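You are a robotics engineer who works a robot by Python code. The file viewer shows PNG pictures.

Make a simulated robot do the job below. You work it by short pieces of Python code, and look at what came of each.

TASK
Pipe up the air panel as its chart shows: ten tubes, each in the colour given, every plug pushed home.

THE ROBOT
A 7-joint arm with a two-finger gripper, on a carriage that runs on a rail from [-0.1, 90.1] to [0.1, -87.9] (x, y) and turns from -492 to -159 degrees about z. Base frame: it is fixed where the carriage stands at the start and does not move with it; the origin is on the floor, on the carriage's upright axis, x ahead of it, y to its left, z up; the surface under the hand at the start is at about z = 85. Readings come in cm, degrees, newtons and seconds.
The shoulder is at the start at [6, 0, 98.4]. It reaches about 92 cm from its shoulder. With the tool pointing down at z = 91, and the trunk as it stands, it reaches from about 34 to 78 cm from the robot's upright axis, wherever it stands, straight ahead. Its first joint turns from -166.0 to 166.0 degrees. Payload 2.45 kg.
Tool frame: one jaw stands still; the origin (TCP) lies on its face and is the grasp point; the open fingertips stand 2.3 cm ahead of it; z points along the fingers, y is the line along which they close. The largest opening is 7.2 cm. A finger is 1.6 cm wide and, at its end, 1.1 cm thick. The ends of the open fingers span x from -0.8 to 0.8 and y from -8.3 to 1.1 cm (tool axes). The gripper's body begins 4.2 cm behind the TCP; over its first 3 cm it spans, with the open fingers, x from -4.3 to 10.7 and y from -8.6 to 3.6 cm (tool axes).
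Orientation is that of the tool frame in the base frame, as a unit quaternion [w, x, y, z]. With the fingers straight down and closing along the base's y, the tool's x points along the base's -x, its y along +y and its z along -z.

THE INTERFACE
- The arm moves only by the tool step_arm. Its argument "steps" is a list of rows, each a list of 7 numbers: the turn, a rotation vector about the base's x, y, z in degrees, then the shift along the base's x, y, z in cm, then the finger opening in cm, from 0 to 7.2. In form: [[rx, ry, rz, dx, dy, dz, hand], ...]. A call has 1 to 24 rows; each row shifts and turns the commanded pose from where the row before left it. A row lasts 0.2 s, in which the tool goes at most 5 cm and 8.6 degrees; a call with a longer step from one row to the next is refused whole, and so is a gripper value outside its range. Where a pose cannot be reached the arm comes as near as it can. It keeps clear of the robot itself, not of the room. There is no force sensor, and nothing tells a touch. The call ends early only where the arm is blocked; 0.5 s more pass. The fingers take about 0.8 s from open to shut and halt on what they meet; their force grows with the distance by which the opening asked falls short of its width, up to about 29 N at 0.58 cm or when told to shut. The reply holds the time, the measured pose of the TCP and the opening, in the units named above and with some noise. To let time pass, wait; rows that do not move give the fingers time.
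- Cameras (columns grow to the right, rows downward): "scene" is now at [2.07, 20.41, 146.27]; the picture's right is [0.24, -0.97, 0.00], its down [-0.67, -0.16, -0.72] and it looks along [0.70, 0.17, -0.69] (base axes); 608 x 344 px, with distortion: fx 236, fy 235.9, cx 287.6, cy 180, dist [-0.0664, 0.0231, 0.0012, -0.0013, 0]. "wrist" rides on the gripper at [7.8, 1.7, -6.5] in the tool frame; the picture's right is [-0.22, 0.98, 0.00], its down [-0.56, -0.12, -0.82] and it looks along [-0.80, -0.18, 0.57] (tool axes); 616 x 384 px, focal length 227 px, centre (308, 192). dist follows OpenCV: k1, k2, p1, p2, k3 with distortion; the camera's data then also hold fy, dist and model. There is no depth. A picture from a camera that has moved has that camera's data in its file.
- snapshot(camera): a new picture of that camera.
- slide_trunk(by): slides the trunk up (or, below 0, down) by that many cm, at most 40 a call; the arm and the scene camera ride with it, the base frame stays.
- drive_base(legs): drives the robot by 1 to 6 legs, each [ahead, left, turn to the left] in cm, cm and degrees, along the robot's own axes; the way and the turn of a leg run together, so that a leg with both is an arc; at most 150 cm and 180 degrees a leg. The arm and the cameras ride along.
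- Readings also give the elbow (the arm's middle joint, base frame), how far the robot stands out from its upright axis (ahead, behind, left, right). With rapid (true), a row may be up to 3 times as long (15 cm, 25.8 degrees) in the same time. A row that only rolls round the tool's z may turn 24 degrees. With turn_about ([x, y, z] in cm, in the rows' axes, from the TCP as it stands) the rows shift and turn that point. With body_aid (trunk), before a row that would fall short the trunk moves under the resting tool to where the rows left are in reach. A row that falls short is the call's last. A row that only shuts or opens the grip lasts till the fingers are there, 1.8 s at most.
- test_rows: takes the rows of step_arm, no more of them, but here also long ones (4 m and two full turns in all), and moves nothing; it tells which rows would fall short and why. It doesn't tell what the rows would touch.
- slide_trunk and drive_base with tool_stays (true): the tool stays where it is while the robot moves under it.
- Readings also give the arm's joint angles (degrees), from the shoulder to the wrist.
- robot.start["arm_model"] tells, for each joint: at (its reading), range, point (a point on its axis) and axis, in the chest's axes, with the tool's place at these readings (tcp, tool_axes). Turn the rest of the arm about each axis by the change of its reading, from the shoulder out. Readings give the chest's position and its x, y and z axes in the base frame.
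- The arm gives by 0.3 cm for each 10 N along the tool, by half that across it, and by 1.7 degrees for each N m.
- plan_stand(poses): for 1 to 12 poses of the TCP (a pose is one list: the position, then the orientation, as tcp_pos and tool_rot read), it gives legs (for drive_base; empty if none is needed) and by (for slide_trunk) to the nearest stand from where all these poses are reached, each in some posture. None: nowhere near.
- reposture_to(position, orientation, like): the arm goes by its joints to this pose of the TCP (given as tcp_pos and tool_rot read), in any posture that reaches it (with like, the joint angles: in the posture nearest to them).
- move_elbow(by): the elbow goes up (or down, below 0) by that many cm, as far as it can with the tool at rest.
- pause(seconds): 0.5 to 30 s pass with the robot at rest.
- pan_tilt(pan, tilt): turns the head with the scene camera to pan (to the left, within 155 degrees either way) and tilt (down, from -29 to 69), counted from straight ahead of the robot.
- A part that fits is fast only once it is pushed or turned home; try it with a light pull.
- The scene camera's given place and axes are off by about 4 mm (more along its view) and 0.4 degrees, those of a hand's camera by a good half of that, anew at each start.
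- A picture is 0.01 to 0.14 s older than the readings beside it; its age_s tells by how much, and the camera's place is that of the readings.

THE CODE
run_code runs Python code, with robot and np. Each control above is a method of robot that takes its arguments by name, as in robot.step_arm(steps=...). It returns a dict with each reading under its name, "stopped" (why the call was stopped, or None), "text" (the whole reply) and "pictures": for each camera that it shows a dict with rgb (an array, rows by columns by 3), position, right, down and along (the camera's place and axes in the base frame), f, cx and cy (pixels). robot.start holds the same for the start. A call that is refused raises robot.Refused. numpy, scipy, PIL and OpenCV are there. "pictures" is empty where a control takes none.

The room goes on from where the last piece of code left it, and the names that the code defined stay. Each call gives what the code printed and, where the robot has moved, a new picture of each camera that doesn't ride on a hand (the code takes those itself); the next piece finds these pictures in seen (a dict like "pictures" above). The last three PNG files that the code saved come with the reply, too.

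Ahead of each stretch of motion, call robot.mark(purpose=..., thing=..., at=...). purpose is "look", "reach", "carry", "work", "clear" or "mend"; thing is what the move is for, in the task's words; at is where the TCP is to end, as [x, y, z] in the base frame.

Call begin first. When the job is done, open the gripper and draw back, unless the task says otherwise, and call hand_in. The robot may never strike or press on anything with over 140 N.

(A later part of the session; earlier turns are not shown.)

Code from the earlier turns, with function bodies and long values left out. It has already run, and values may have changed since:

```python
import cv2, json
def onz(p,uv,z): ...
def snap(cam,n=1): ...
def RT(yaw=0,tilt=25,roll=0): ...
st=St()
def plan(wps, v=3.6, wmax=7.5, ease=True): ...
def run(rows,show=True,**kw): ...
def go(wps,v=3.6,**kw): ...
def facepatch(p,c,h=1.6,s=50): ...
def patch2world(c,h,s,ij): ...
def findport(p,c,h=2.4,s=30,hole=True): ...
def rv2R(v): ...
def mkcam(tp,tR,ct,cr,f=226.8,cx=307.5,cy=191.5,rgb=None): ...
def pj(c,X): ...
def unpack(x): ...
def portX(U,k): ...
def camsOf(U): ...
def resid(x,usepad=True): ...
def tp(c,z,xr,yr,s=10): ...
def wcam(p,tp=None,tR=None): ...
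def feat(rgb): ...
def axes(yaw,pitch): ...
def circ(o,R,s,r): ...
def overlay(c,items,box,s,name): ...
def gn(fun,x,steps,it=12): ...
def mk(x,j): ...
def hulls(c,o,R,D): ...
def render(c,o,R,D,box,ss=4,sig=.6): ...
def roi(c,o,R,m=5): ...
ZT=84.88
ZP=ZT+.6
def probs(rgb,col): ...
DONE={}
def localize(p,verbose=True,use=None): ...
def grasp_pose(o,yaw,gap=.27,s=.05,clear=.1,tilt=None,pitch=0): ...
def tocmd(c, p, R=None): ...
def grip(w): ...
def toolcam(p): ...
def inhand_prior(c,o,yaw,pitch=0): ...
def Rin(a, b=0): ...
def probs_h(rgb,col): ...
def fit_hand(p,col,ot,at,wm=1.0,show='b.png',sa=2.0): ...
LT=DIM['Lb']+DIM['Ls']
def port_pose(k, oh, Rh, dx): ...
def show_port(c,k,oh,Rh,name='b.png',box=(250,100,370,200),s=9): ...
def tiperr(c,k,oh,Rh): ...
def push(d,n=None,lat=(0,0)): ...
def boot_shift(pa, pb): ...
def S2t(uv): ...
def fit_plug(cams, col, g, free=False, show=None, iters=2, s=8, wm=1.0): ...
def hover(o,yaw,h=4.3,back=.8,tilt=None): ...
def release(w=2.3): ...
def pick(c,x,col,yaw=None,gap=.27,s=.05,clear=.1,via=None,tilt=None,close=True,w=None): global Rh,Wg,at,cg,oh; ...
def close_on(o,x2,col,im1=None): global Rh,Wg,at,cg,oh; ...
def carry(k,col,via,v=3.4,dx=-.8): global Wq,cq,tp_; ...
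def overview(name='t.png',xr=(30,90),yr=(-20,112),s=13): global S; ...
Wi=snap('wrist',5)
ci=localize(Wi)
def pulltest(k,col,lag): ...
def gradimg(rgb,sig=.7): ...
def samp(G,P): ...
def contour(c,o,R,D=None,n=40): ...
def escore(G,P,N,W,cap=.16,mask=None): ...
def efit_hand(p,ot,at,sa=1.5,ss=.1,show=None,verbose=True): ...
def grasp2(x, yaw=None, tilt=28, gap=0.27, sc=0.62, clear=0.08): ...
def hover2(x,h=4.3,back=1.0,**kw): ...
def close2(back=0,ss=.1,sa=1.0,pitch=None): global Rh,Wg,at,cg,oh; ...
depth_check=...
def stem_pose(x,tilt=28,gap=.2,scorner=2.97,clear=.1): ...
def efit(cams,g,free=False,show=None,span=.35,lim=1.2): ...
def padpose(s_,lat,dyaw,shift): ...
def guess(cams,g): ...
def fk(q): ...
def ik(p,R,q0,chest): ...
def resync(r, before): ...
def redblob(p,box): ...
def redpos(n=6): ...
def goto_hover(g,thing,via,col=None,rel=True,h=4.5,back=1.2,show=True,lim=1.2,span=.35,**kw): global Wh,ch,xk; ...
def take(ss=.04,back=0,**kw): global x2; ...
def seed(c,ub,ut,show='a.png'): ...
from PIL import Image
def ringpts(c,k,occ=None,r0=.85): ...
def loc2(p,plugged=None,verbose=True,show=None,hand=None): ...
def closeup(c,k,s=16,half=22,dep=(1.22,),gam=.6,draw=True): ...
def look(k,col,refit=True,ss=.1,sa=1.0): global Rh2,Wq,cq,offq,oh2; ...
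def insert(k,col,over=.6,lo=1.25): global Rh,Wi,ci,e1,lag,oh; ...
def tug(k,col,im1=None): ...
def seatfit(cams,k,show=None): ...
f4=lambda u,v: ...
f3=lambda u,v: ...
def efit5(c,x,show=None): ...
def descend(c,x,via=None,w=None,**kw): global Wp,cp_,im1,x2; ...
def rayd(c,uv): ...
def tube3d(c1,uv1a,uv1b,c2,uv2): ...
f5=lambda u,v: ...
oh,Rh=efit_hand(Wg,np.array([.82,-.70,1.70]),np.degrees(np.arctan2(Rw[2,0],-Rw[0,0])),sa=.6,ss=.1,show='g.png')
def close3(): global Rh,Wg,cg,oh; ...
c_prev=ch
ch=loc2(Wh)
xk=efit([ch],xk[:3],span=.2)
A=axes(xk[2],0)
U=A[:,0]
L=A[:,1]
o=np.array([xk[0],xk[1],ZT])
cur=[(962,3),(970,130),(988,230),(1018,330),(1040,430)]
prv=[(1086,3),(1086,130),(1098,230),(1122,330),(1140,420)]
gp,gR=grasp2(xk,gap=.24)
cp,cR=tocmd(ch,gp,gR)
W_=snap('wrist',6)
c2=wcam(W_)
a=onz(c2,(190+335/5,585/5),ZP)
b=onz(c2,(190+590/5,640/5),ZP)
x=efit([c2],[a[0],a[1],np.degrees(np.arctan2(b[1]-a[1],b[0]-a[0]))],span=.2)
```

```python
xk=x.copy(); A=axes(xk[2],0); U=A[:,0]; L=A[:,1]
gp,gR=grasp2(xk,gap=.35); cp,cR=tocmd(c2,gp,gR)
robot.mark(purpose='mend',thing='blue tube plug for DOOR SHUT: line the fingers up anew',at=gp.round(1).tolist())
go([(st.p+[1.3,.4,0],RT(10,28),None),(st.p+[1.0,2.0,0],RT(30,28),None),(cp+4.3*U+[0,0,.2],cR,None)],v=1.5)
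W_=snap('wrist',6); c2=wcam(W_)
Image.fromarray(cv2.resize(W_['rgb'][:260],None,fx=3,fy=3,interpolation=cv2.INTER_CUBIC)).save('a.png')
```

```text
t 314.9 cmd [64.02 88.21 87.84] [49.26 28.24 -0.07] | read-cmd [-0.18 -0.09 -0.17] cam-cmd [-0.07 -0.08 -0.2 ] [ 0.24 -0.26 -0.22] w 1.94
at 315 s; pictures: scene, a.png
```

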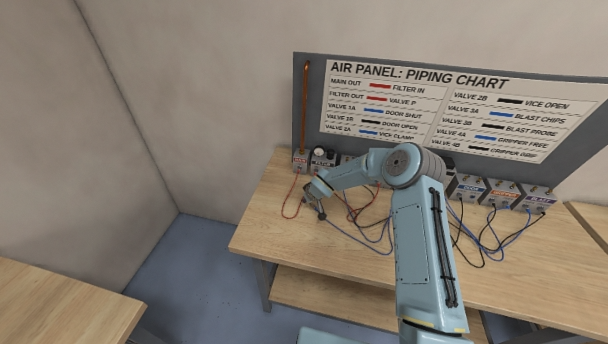

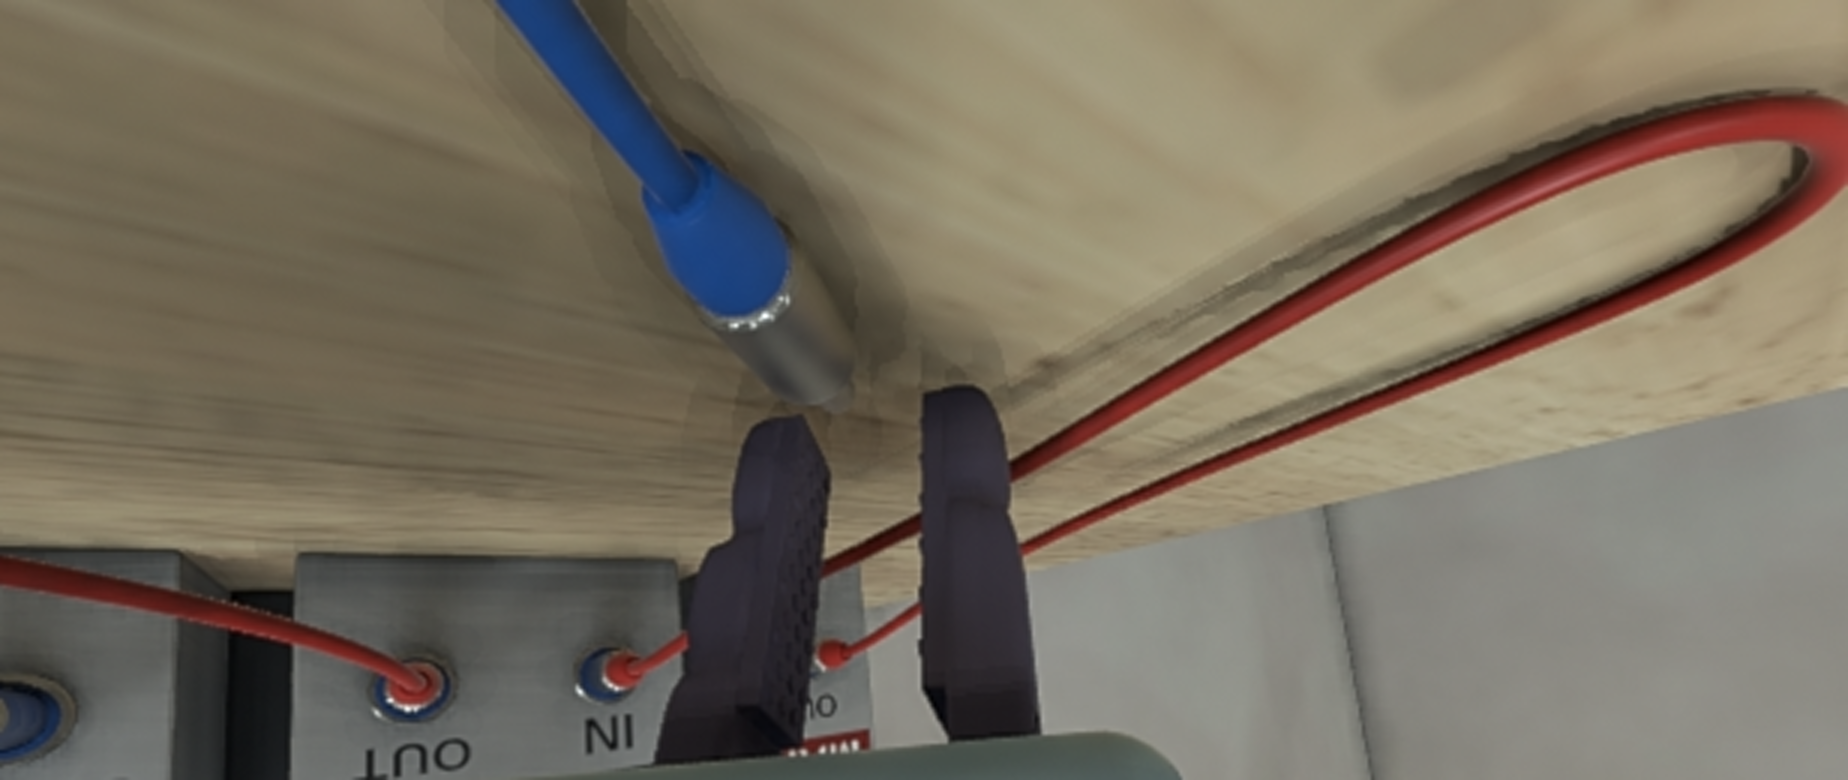

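```python
ch=c2; xk=seed(ch,f3(730,255),f3(838,400),None)
assert np.linalg.norm(xk[:2]-[62.3,84])<1.2 and abs(xk[2]-50)<10
overlay(ch,[(np.array([xk[0],xk[1],xk[3]]),axes(xk[2],0))],(160,0,400,180),5,'a.png')
U=axes(xk[2],0)[:,0]
print(take(via=lambda cp,cR:[(cp+3.7*U+[0,0,.18],cR,None),(cp+1.2*U+[0,0,.15],cR,None)],gap=.3))
```

```text
efit [62.01 84.3  47.47 85.48  0.  ] -336.8
grasp [61.28 84.91 87.34] body corner x 68.11
efit [61.88 84.23 47.32 85.56  0.45] -505.5
before closing: plug in tool [ 1.05 -0.93  1.56] finger corner over table 0.18
NOT CLOSED
False
at 316 s; pictures: scene, a.png, g.png
```

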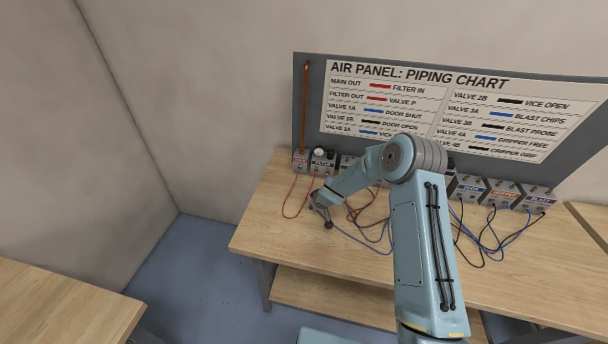

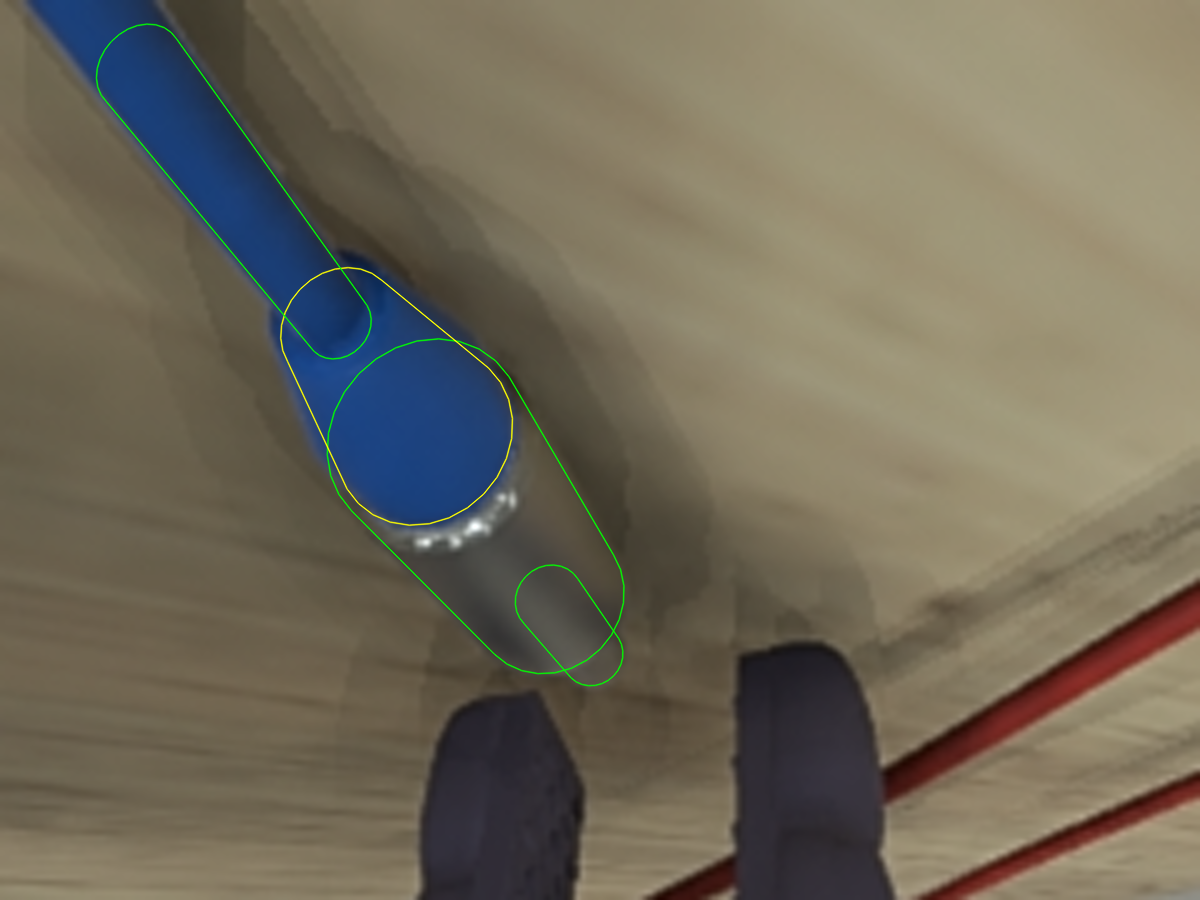

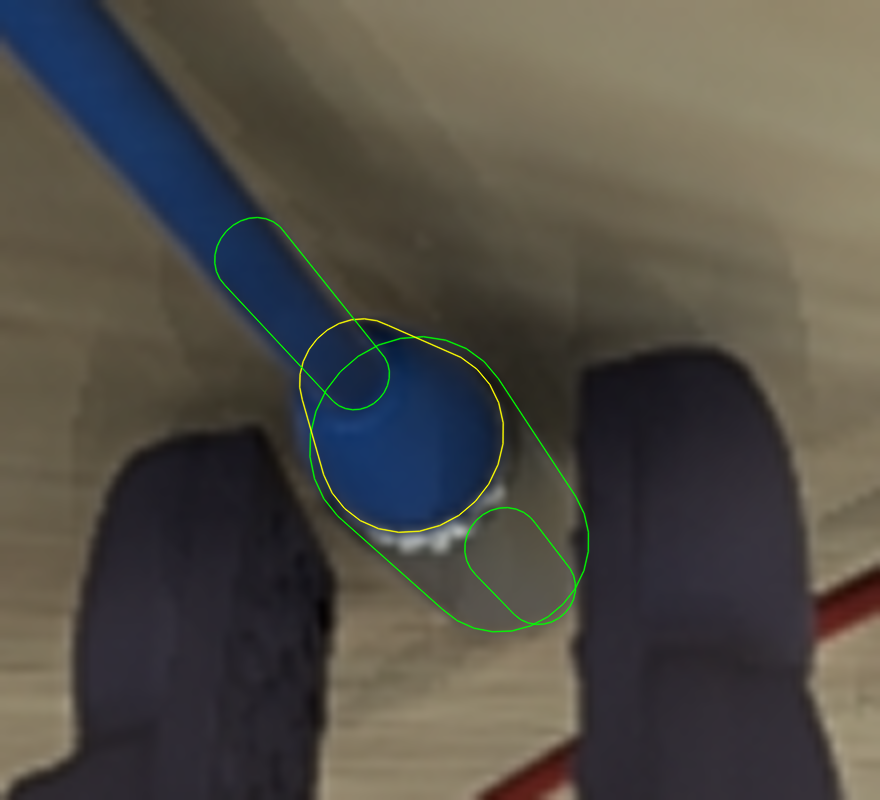

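```python
run([[0,0,0,*(-.1*U+[0,0,-.04]),st.w]],show=False); close3()
```

```text
t 317.7 cmd [61.28 84.91 87.5 ] [47.22 28.25  0.22] | read-cmd [-0.23 -0.14 -0.13] cam-cmd [-0.1  -0.09 -0.14] [ 0.15  0.1  -0.16] w 1.12
ehand [ 0.01 -0.01 -0.01 -0.51 -0.25] -138.2 o [ 0.86 -0.71  1.71] tip [-2.26 -0.72  3.35]
at 318 s; pictures: scene, g.png
```

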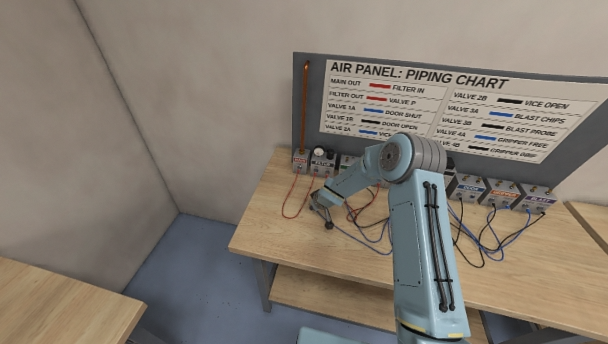

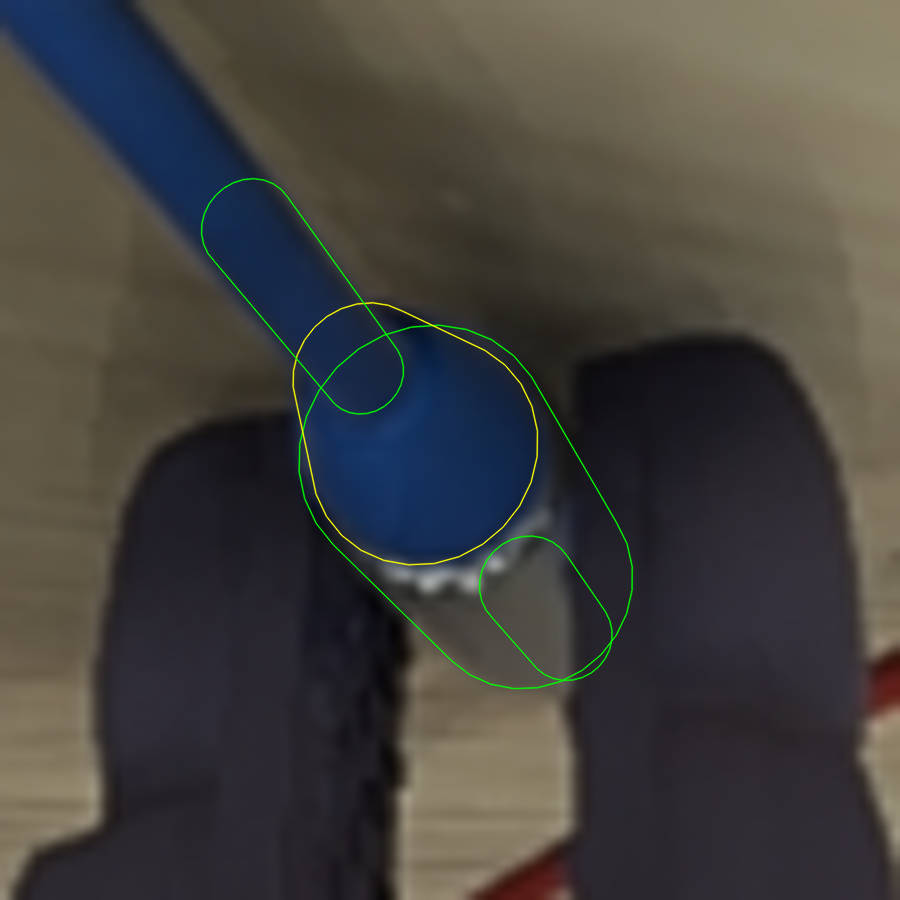

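```python
Rp=Rh.T.copy(); tp_,_=port_pose('SHUT',oh,Rh,-.8)
robot.mark(purpose='carry',thing='blue tube plug to DOOR SHUT',at=tp_.round(1).tolist())
wps=[(st.p+[-.5,-.6,3],None,None),(np.array([53,78,99.]),RT(30,28),None),(np.array([46,63,103.]),Rp,None)]
print(robot.test_rows(steps=plan(wps)[:24])['text'])
go(wps)
r=robot.drive_base(legs=[[0,-22,0]]); resync(r,None)
carry('SHUT','blue',via=[(np.array([53,30,102.]),Rp),(np.array([69,23,96.5]),Rp)],v=3.2)
overview('t.png',(36,82),(-8,98),12)
```

```text
every row is in reach
t 320.6 cmd [ 46.  63. 103.] [ 0.25 27.84 -0.  ] | read-cmd [-0.33 -0.15 -0.11] cam-cmd [-0.1  -0.05 -0.25] [ 0.2  -0.18 -0.  ] w 1.12
322.6 base [-0.14, 37.67, 0.5] cmd [ 46.05  41.33 102.96] [ 0.34 27.77  0.01] stopped None
t 326.6 cmd [76.51 22.83 90.91] [ 0.25 27.84  0.  ] | read-cmd [-0.07 -0.15 -0.15] cam-cmd [-0.11 -0.02 -0.16] [ 0.09 -0.06 -0.05] w 1.12
loc2 {'4B': 22, '4A': 26, 'DOPEN': 10} d [ 0.08 -0.1  -0.05 -0.01  0.01 -0.01 -0.01] rms 0.007790150116594304 | act-cmd [-0.03 -0.12 -0.21]
ehand [-0.   -0.01 -0.01 -0.57 -0.16] -139.5 o [ 0.86 -0.71  1.71] tip [-2.27 -0.72  3.33]
tip-port [-0.83 -0.07 -0.07] yaw,pitch [ 0.08 -0.06]
tip-port [-0.83 -0.07 -0.04] yaw,pitch [0.17 0.51]
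at 327 s; pictures: scene, b.png, t.png
```

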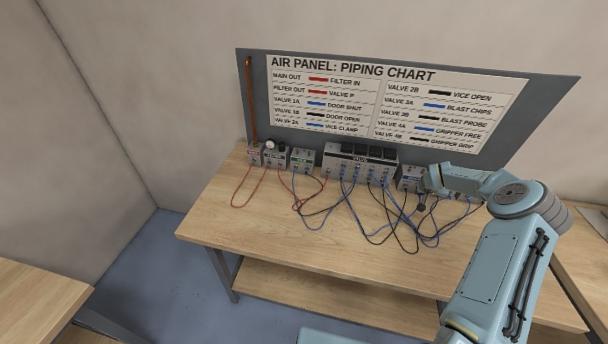

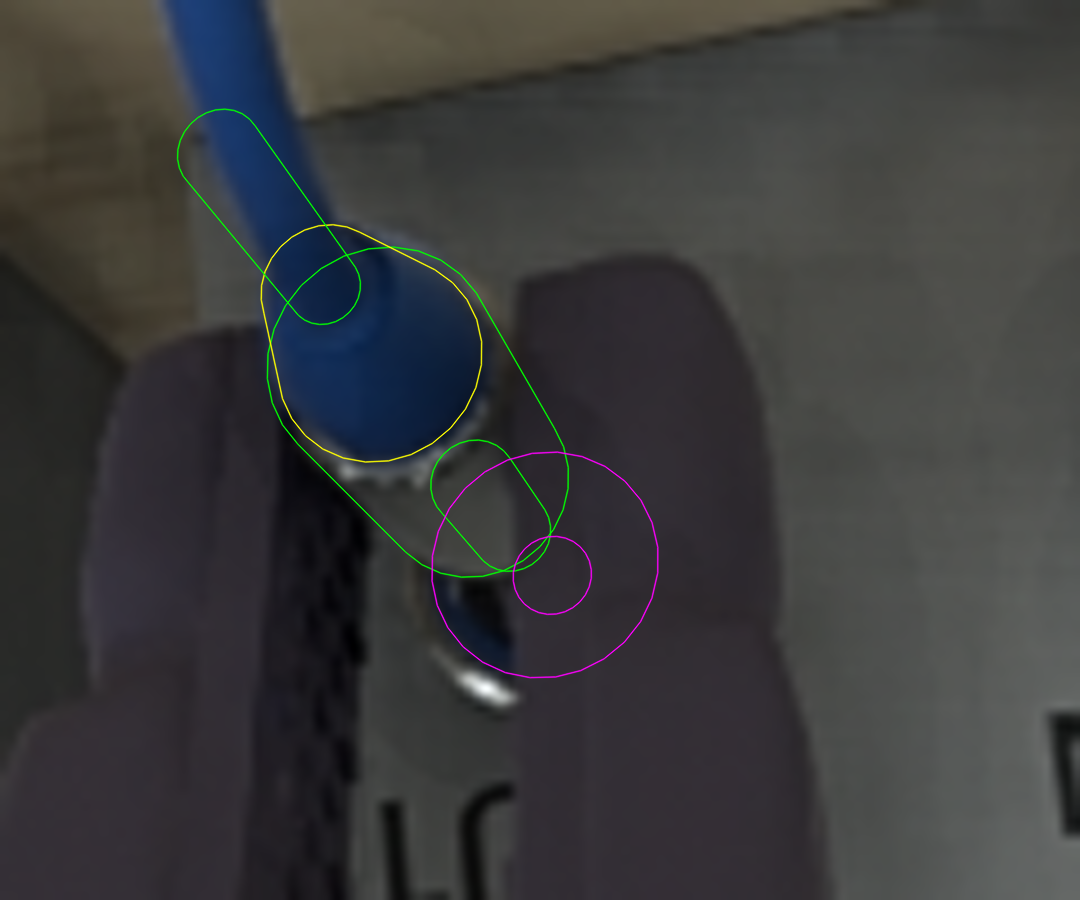

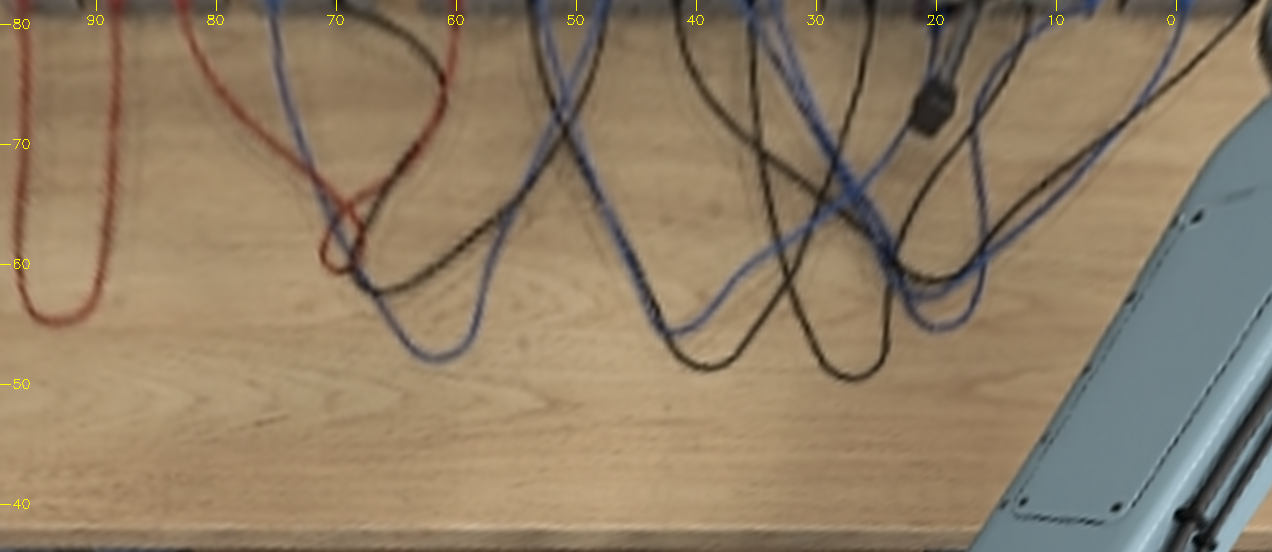

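```python
print(insert('SHUT','blue'))
depth_check(ci,['DOPEN','GRIP','FREE','4B'])
Image.fromarray(cv2.resize(Wi['rgb'][:270],None,fx=3,fy=3,interpolation=cv2.INTER_CUBIC)).save('a.png')
```

```text
tip-port [-0.83 -0.07 -0.07] yaw,pitch [ 0.08 -0.06]
tip-port [ 1.42 -0.06 -0.03] yaw,pitch [-0.25 -1.  ]
ehand [ 0.   -0.01 -0.02 -0.87 -0.24] -153.2 o [ 0.86 -0.71  1.73] tip [-2.27 -0.73  3.32]
lag 0.64 tilt change -0.93 slip -0.0 n ports 2
tip-port [ 1.43 -0.05 -0.02] yaw,pitch [ 0.01 -0.06]
HOME
True
DOPEN depth vs home -0.16
GRIP depth vs home -0.06
FREE depth vs home -0.04
4B depth vs home -0.06
at 329 s; pictures: scene, i.png, d.png, a.png
```

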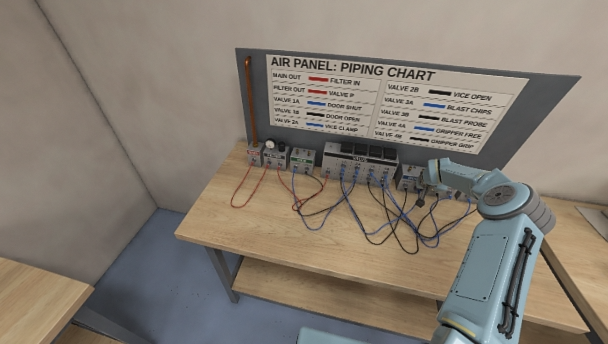

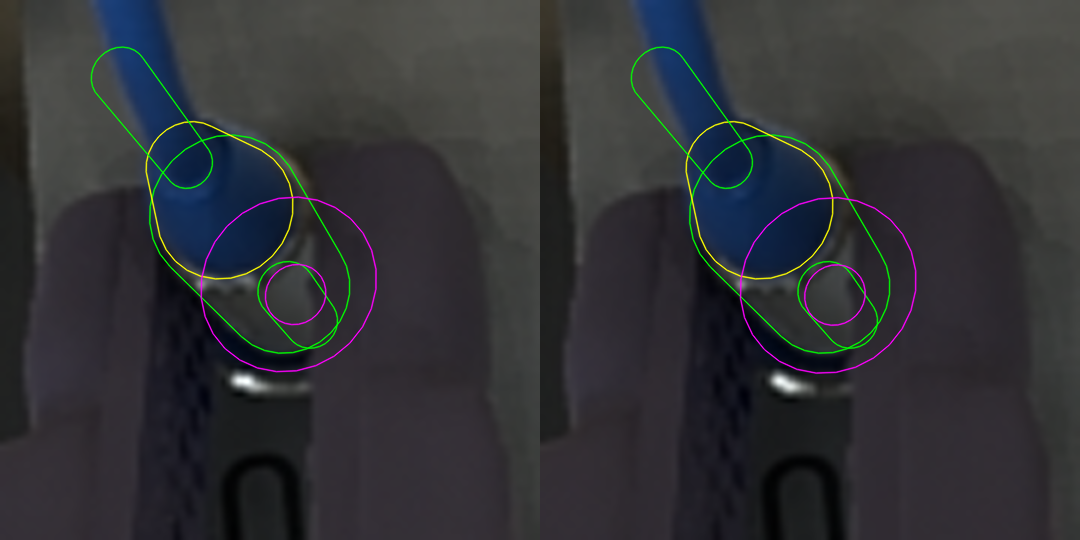

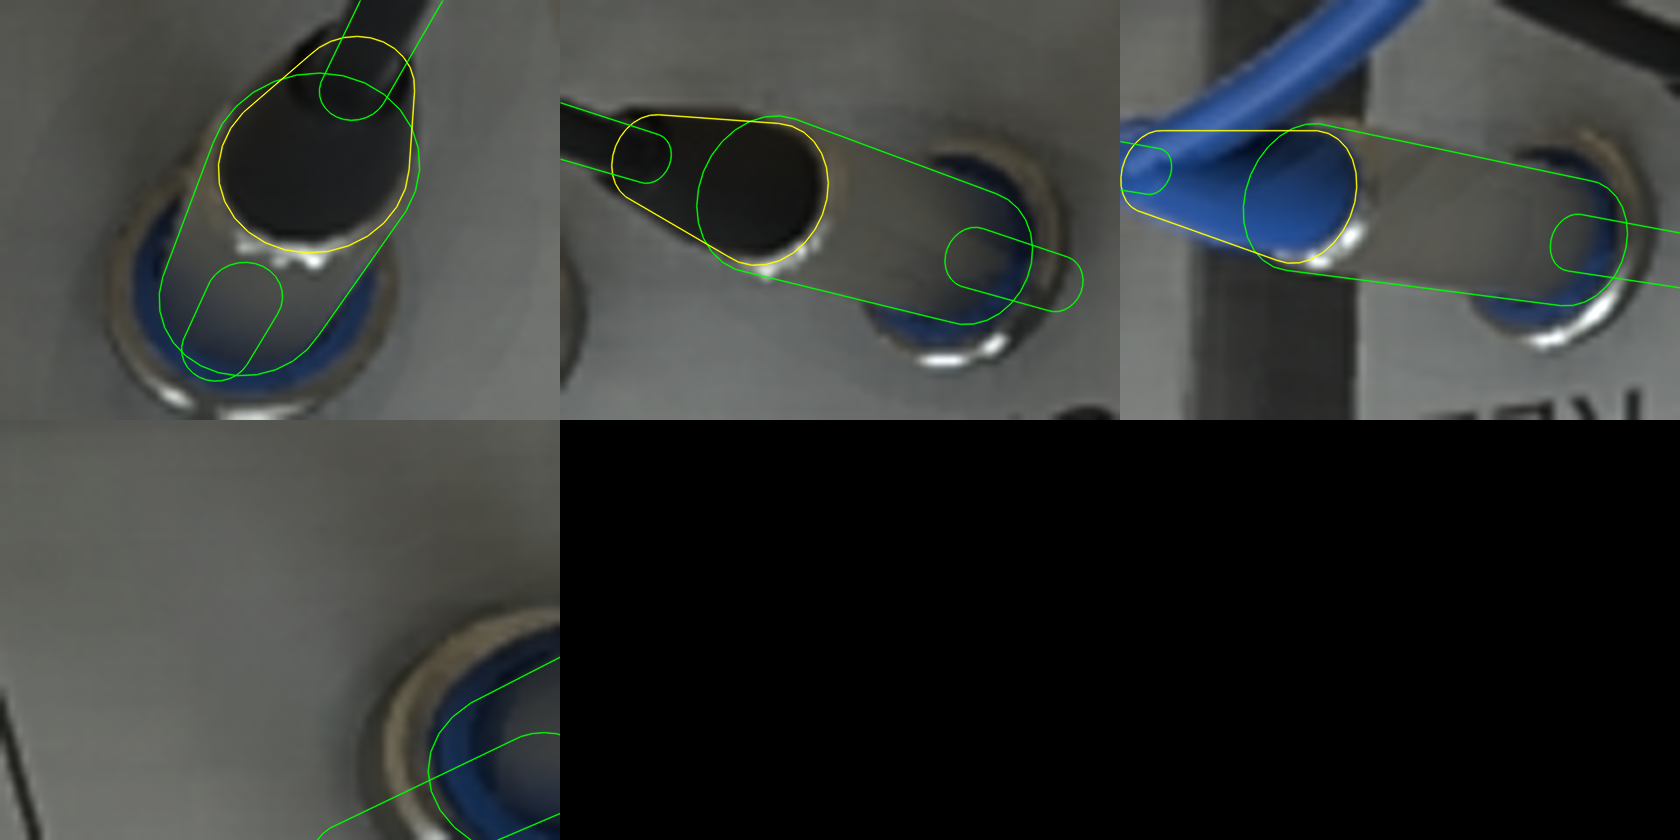

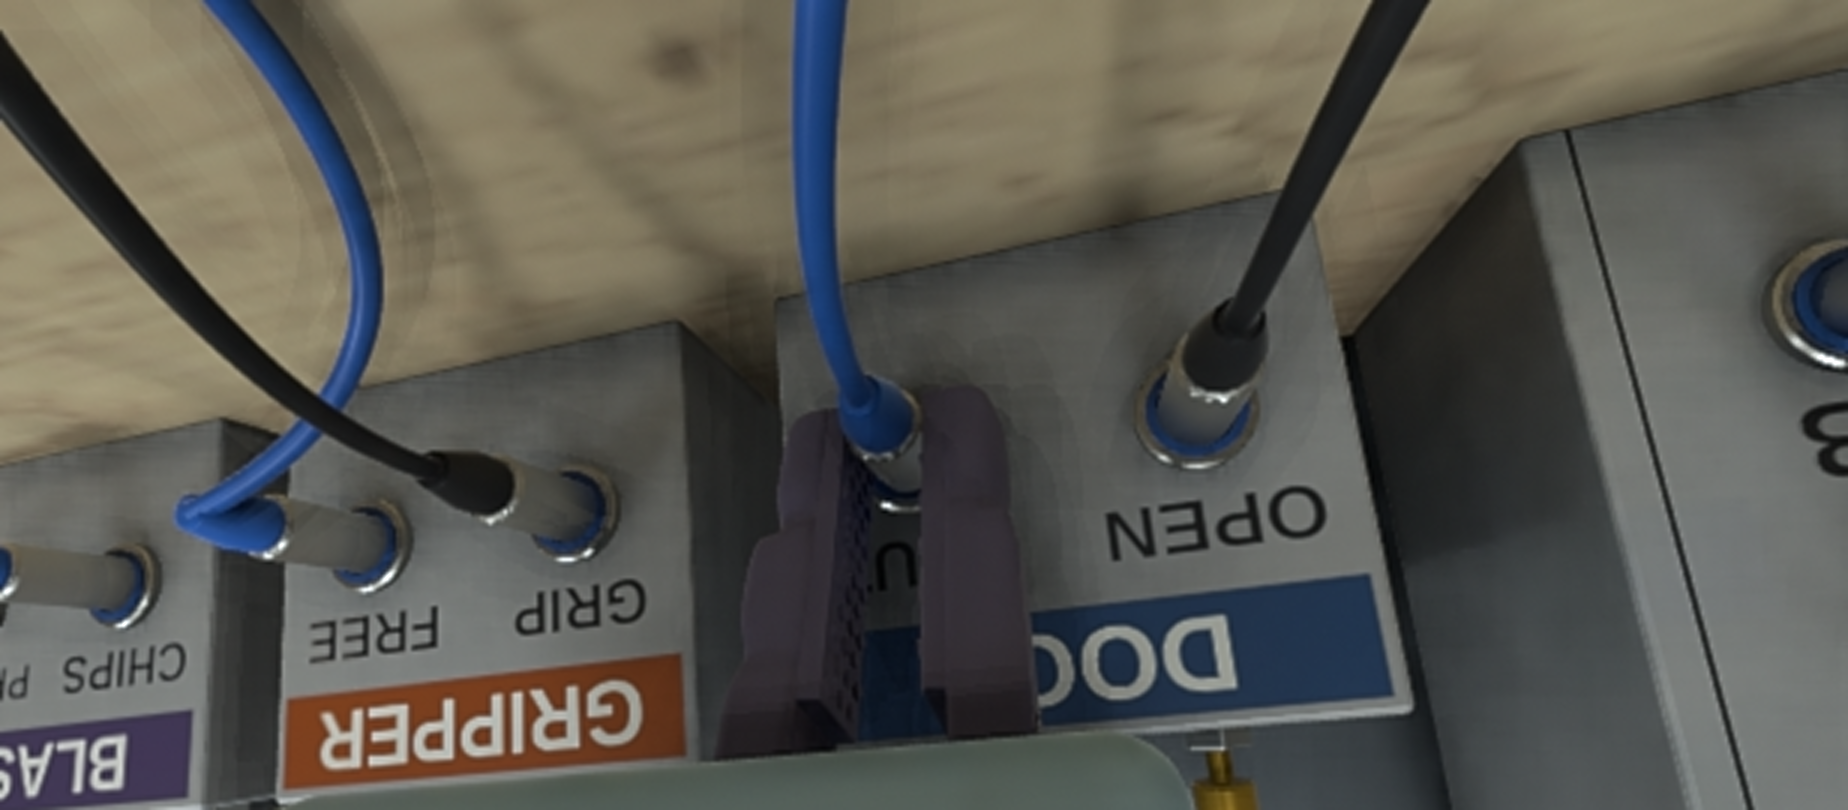

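```python
w=release()
robot.mark(purpose='clear',thing='finished air panel',at=[68,7,100])
go(w+[(np.array([72,17,99.]),None,None),(np.array([68,7,100.]),RT(12,28),4.0)])
Wf=snap('wrist',8); cf=loc2(Wf)
depth_check(cf,['SHUT','DOPEN','4B','4A','3B','3A'])
Image.fromarray(cv2.resize(Wf['rgb'][:290],None,fx=3,fy=3,interpolation=cv2.INTER_CUBIC)).save('a.png')
Sf=snap('scene',10); Image.fromarray(cv2.resize(Sf['rgb'][40:270,215:545],None,fx=5.5,fy=5.5,interpolation=cv2.INTER_CUBIC)).save('s.png')
print(len(DONE),DONE)
```

```text
t 331.4 cmd [ 68.   7. 100.] [12. 28.  0.] | read-cmd [-0.2   0.17 -0.24] cam-cmd [-0.04  0.02 -0.1 ] [-0.02 -0.08 -0.01] w 3.95
loc2 {} d [0. 0. 0. 0. 0. 0. 0.] rms None | act-cmd [-0.04  0.02 -0.1 ]
SHUT depth vs home 0.12
DOPEN depth vs home 0.1
4B depth vs home 0.08
4A depth vs home -0.02
3B depth vs home -0.32
3A depth vs home -0.6
20 {'CLAMP': 'blue', '2B': 'black', 'VOPEN': 'black', '2A': 'blue', 'FIN': 'red', 'MAIN': 'red', '4B': 'black', '4A': 'blue', 'FREE': 'blue', 'GRIP': 'black', 'CHIPS': 'blue', '3B': 'black', 'PROBE': 'black', 'DOPEN': 'black', '3A': 'blue', 'FOUT': 'red', '1B': 'black', 'P': 'red', '1A': 'blue', 'SHUT': 'blue'}
at 331 s; pictures: scene, d.png, a.png, s.png
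```

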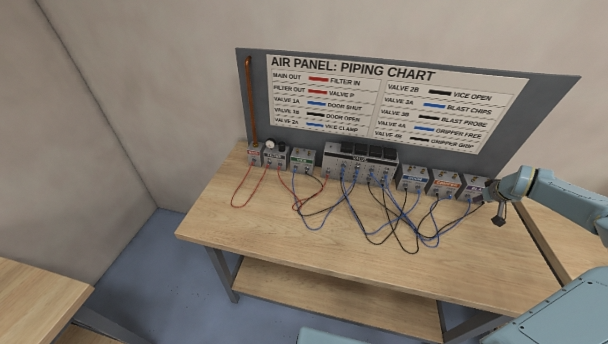

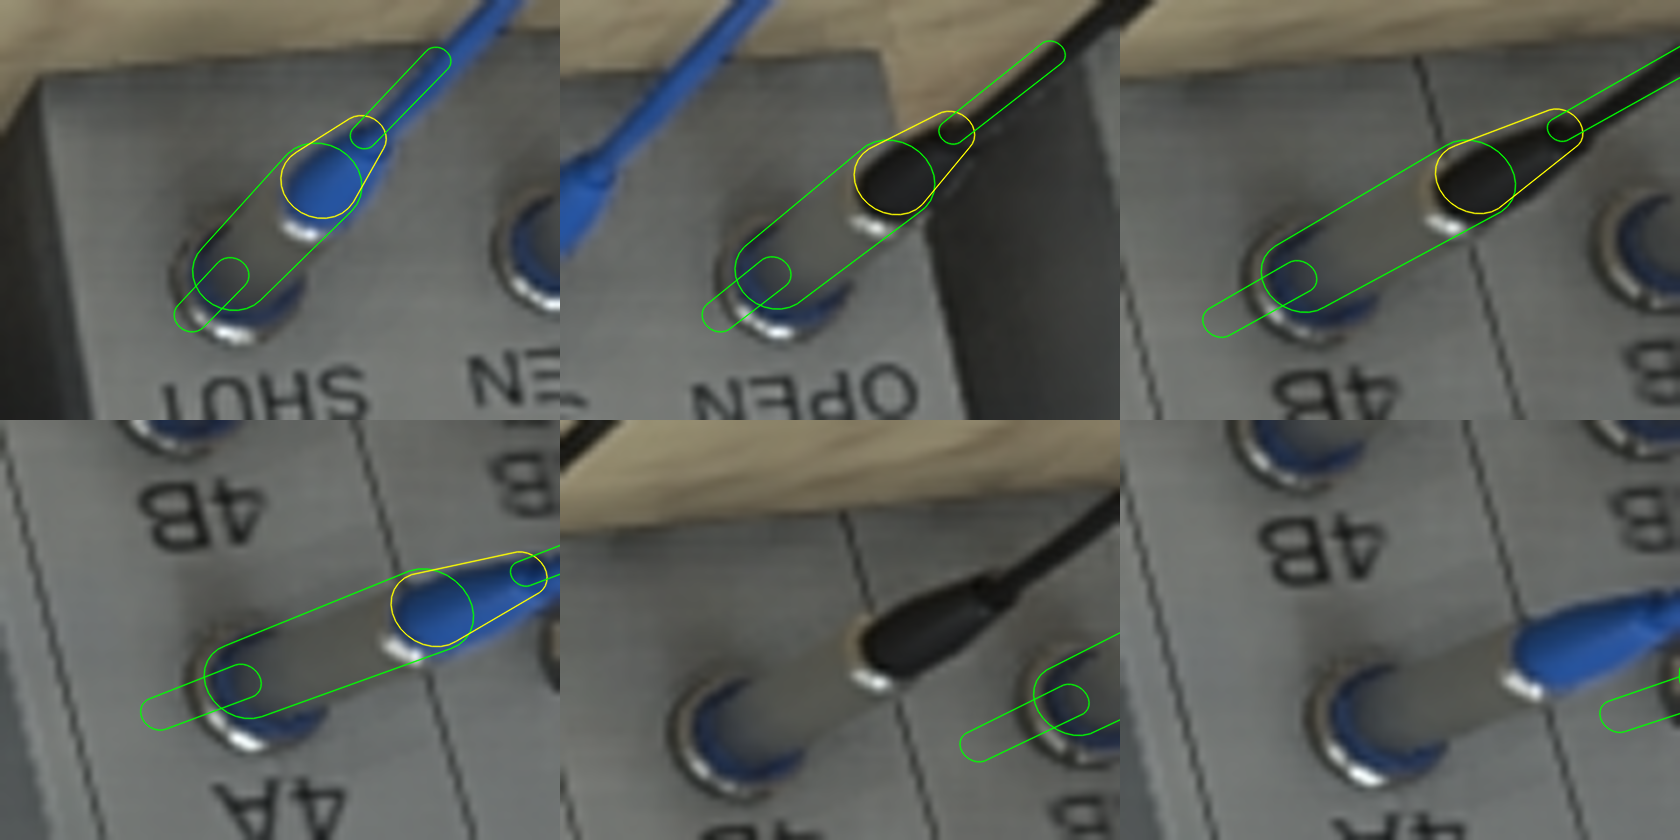

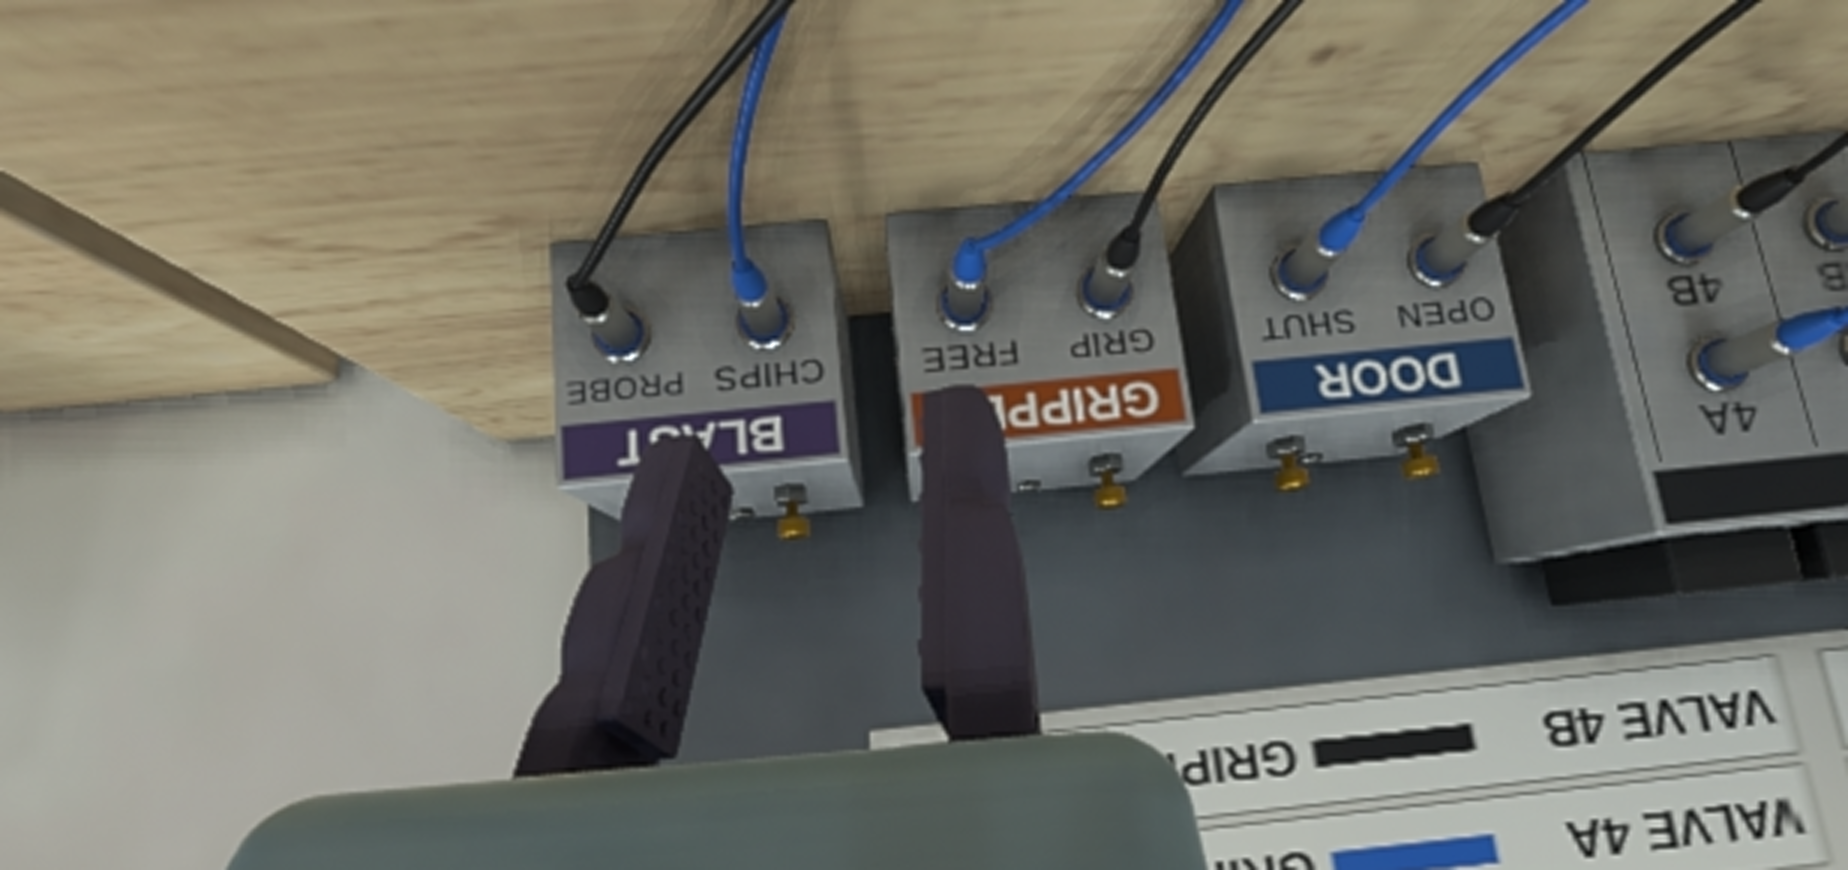

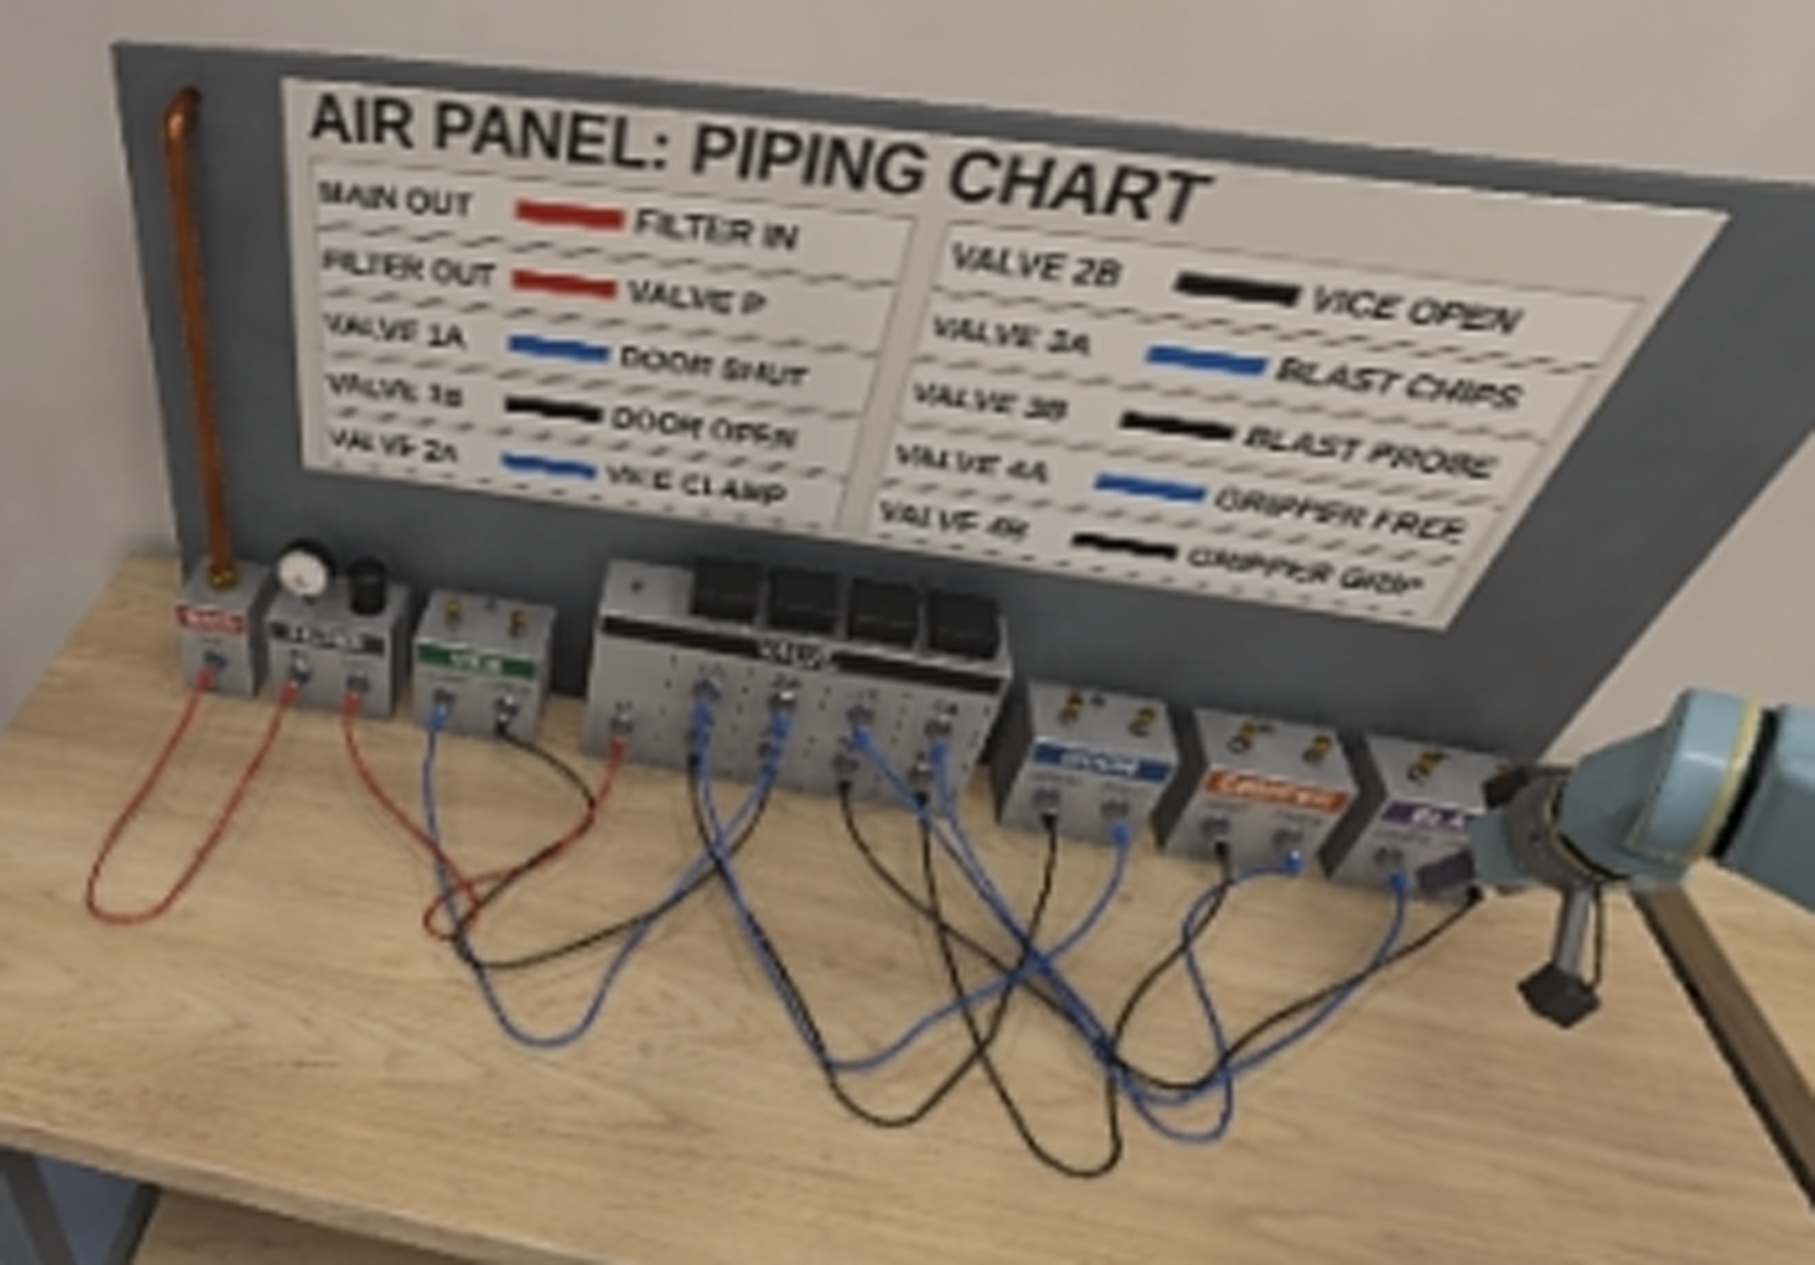

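Request:
hand_in()

```text
Handed in.
```

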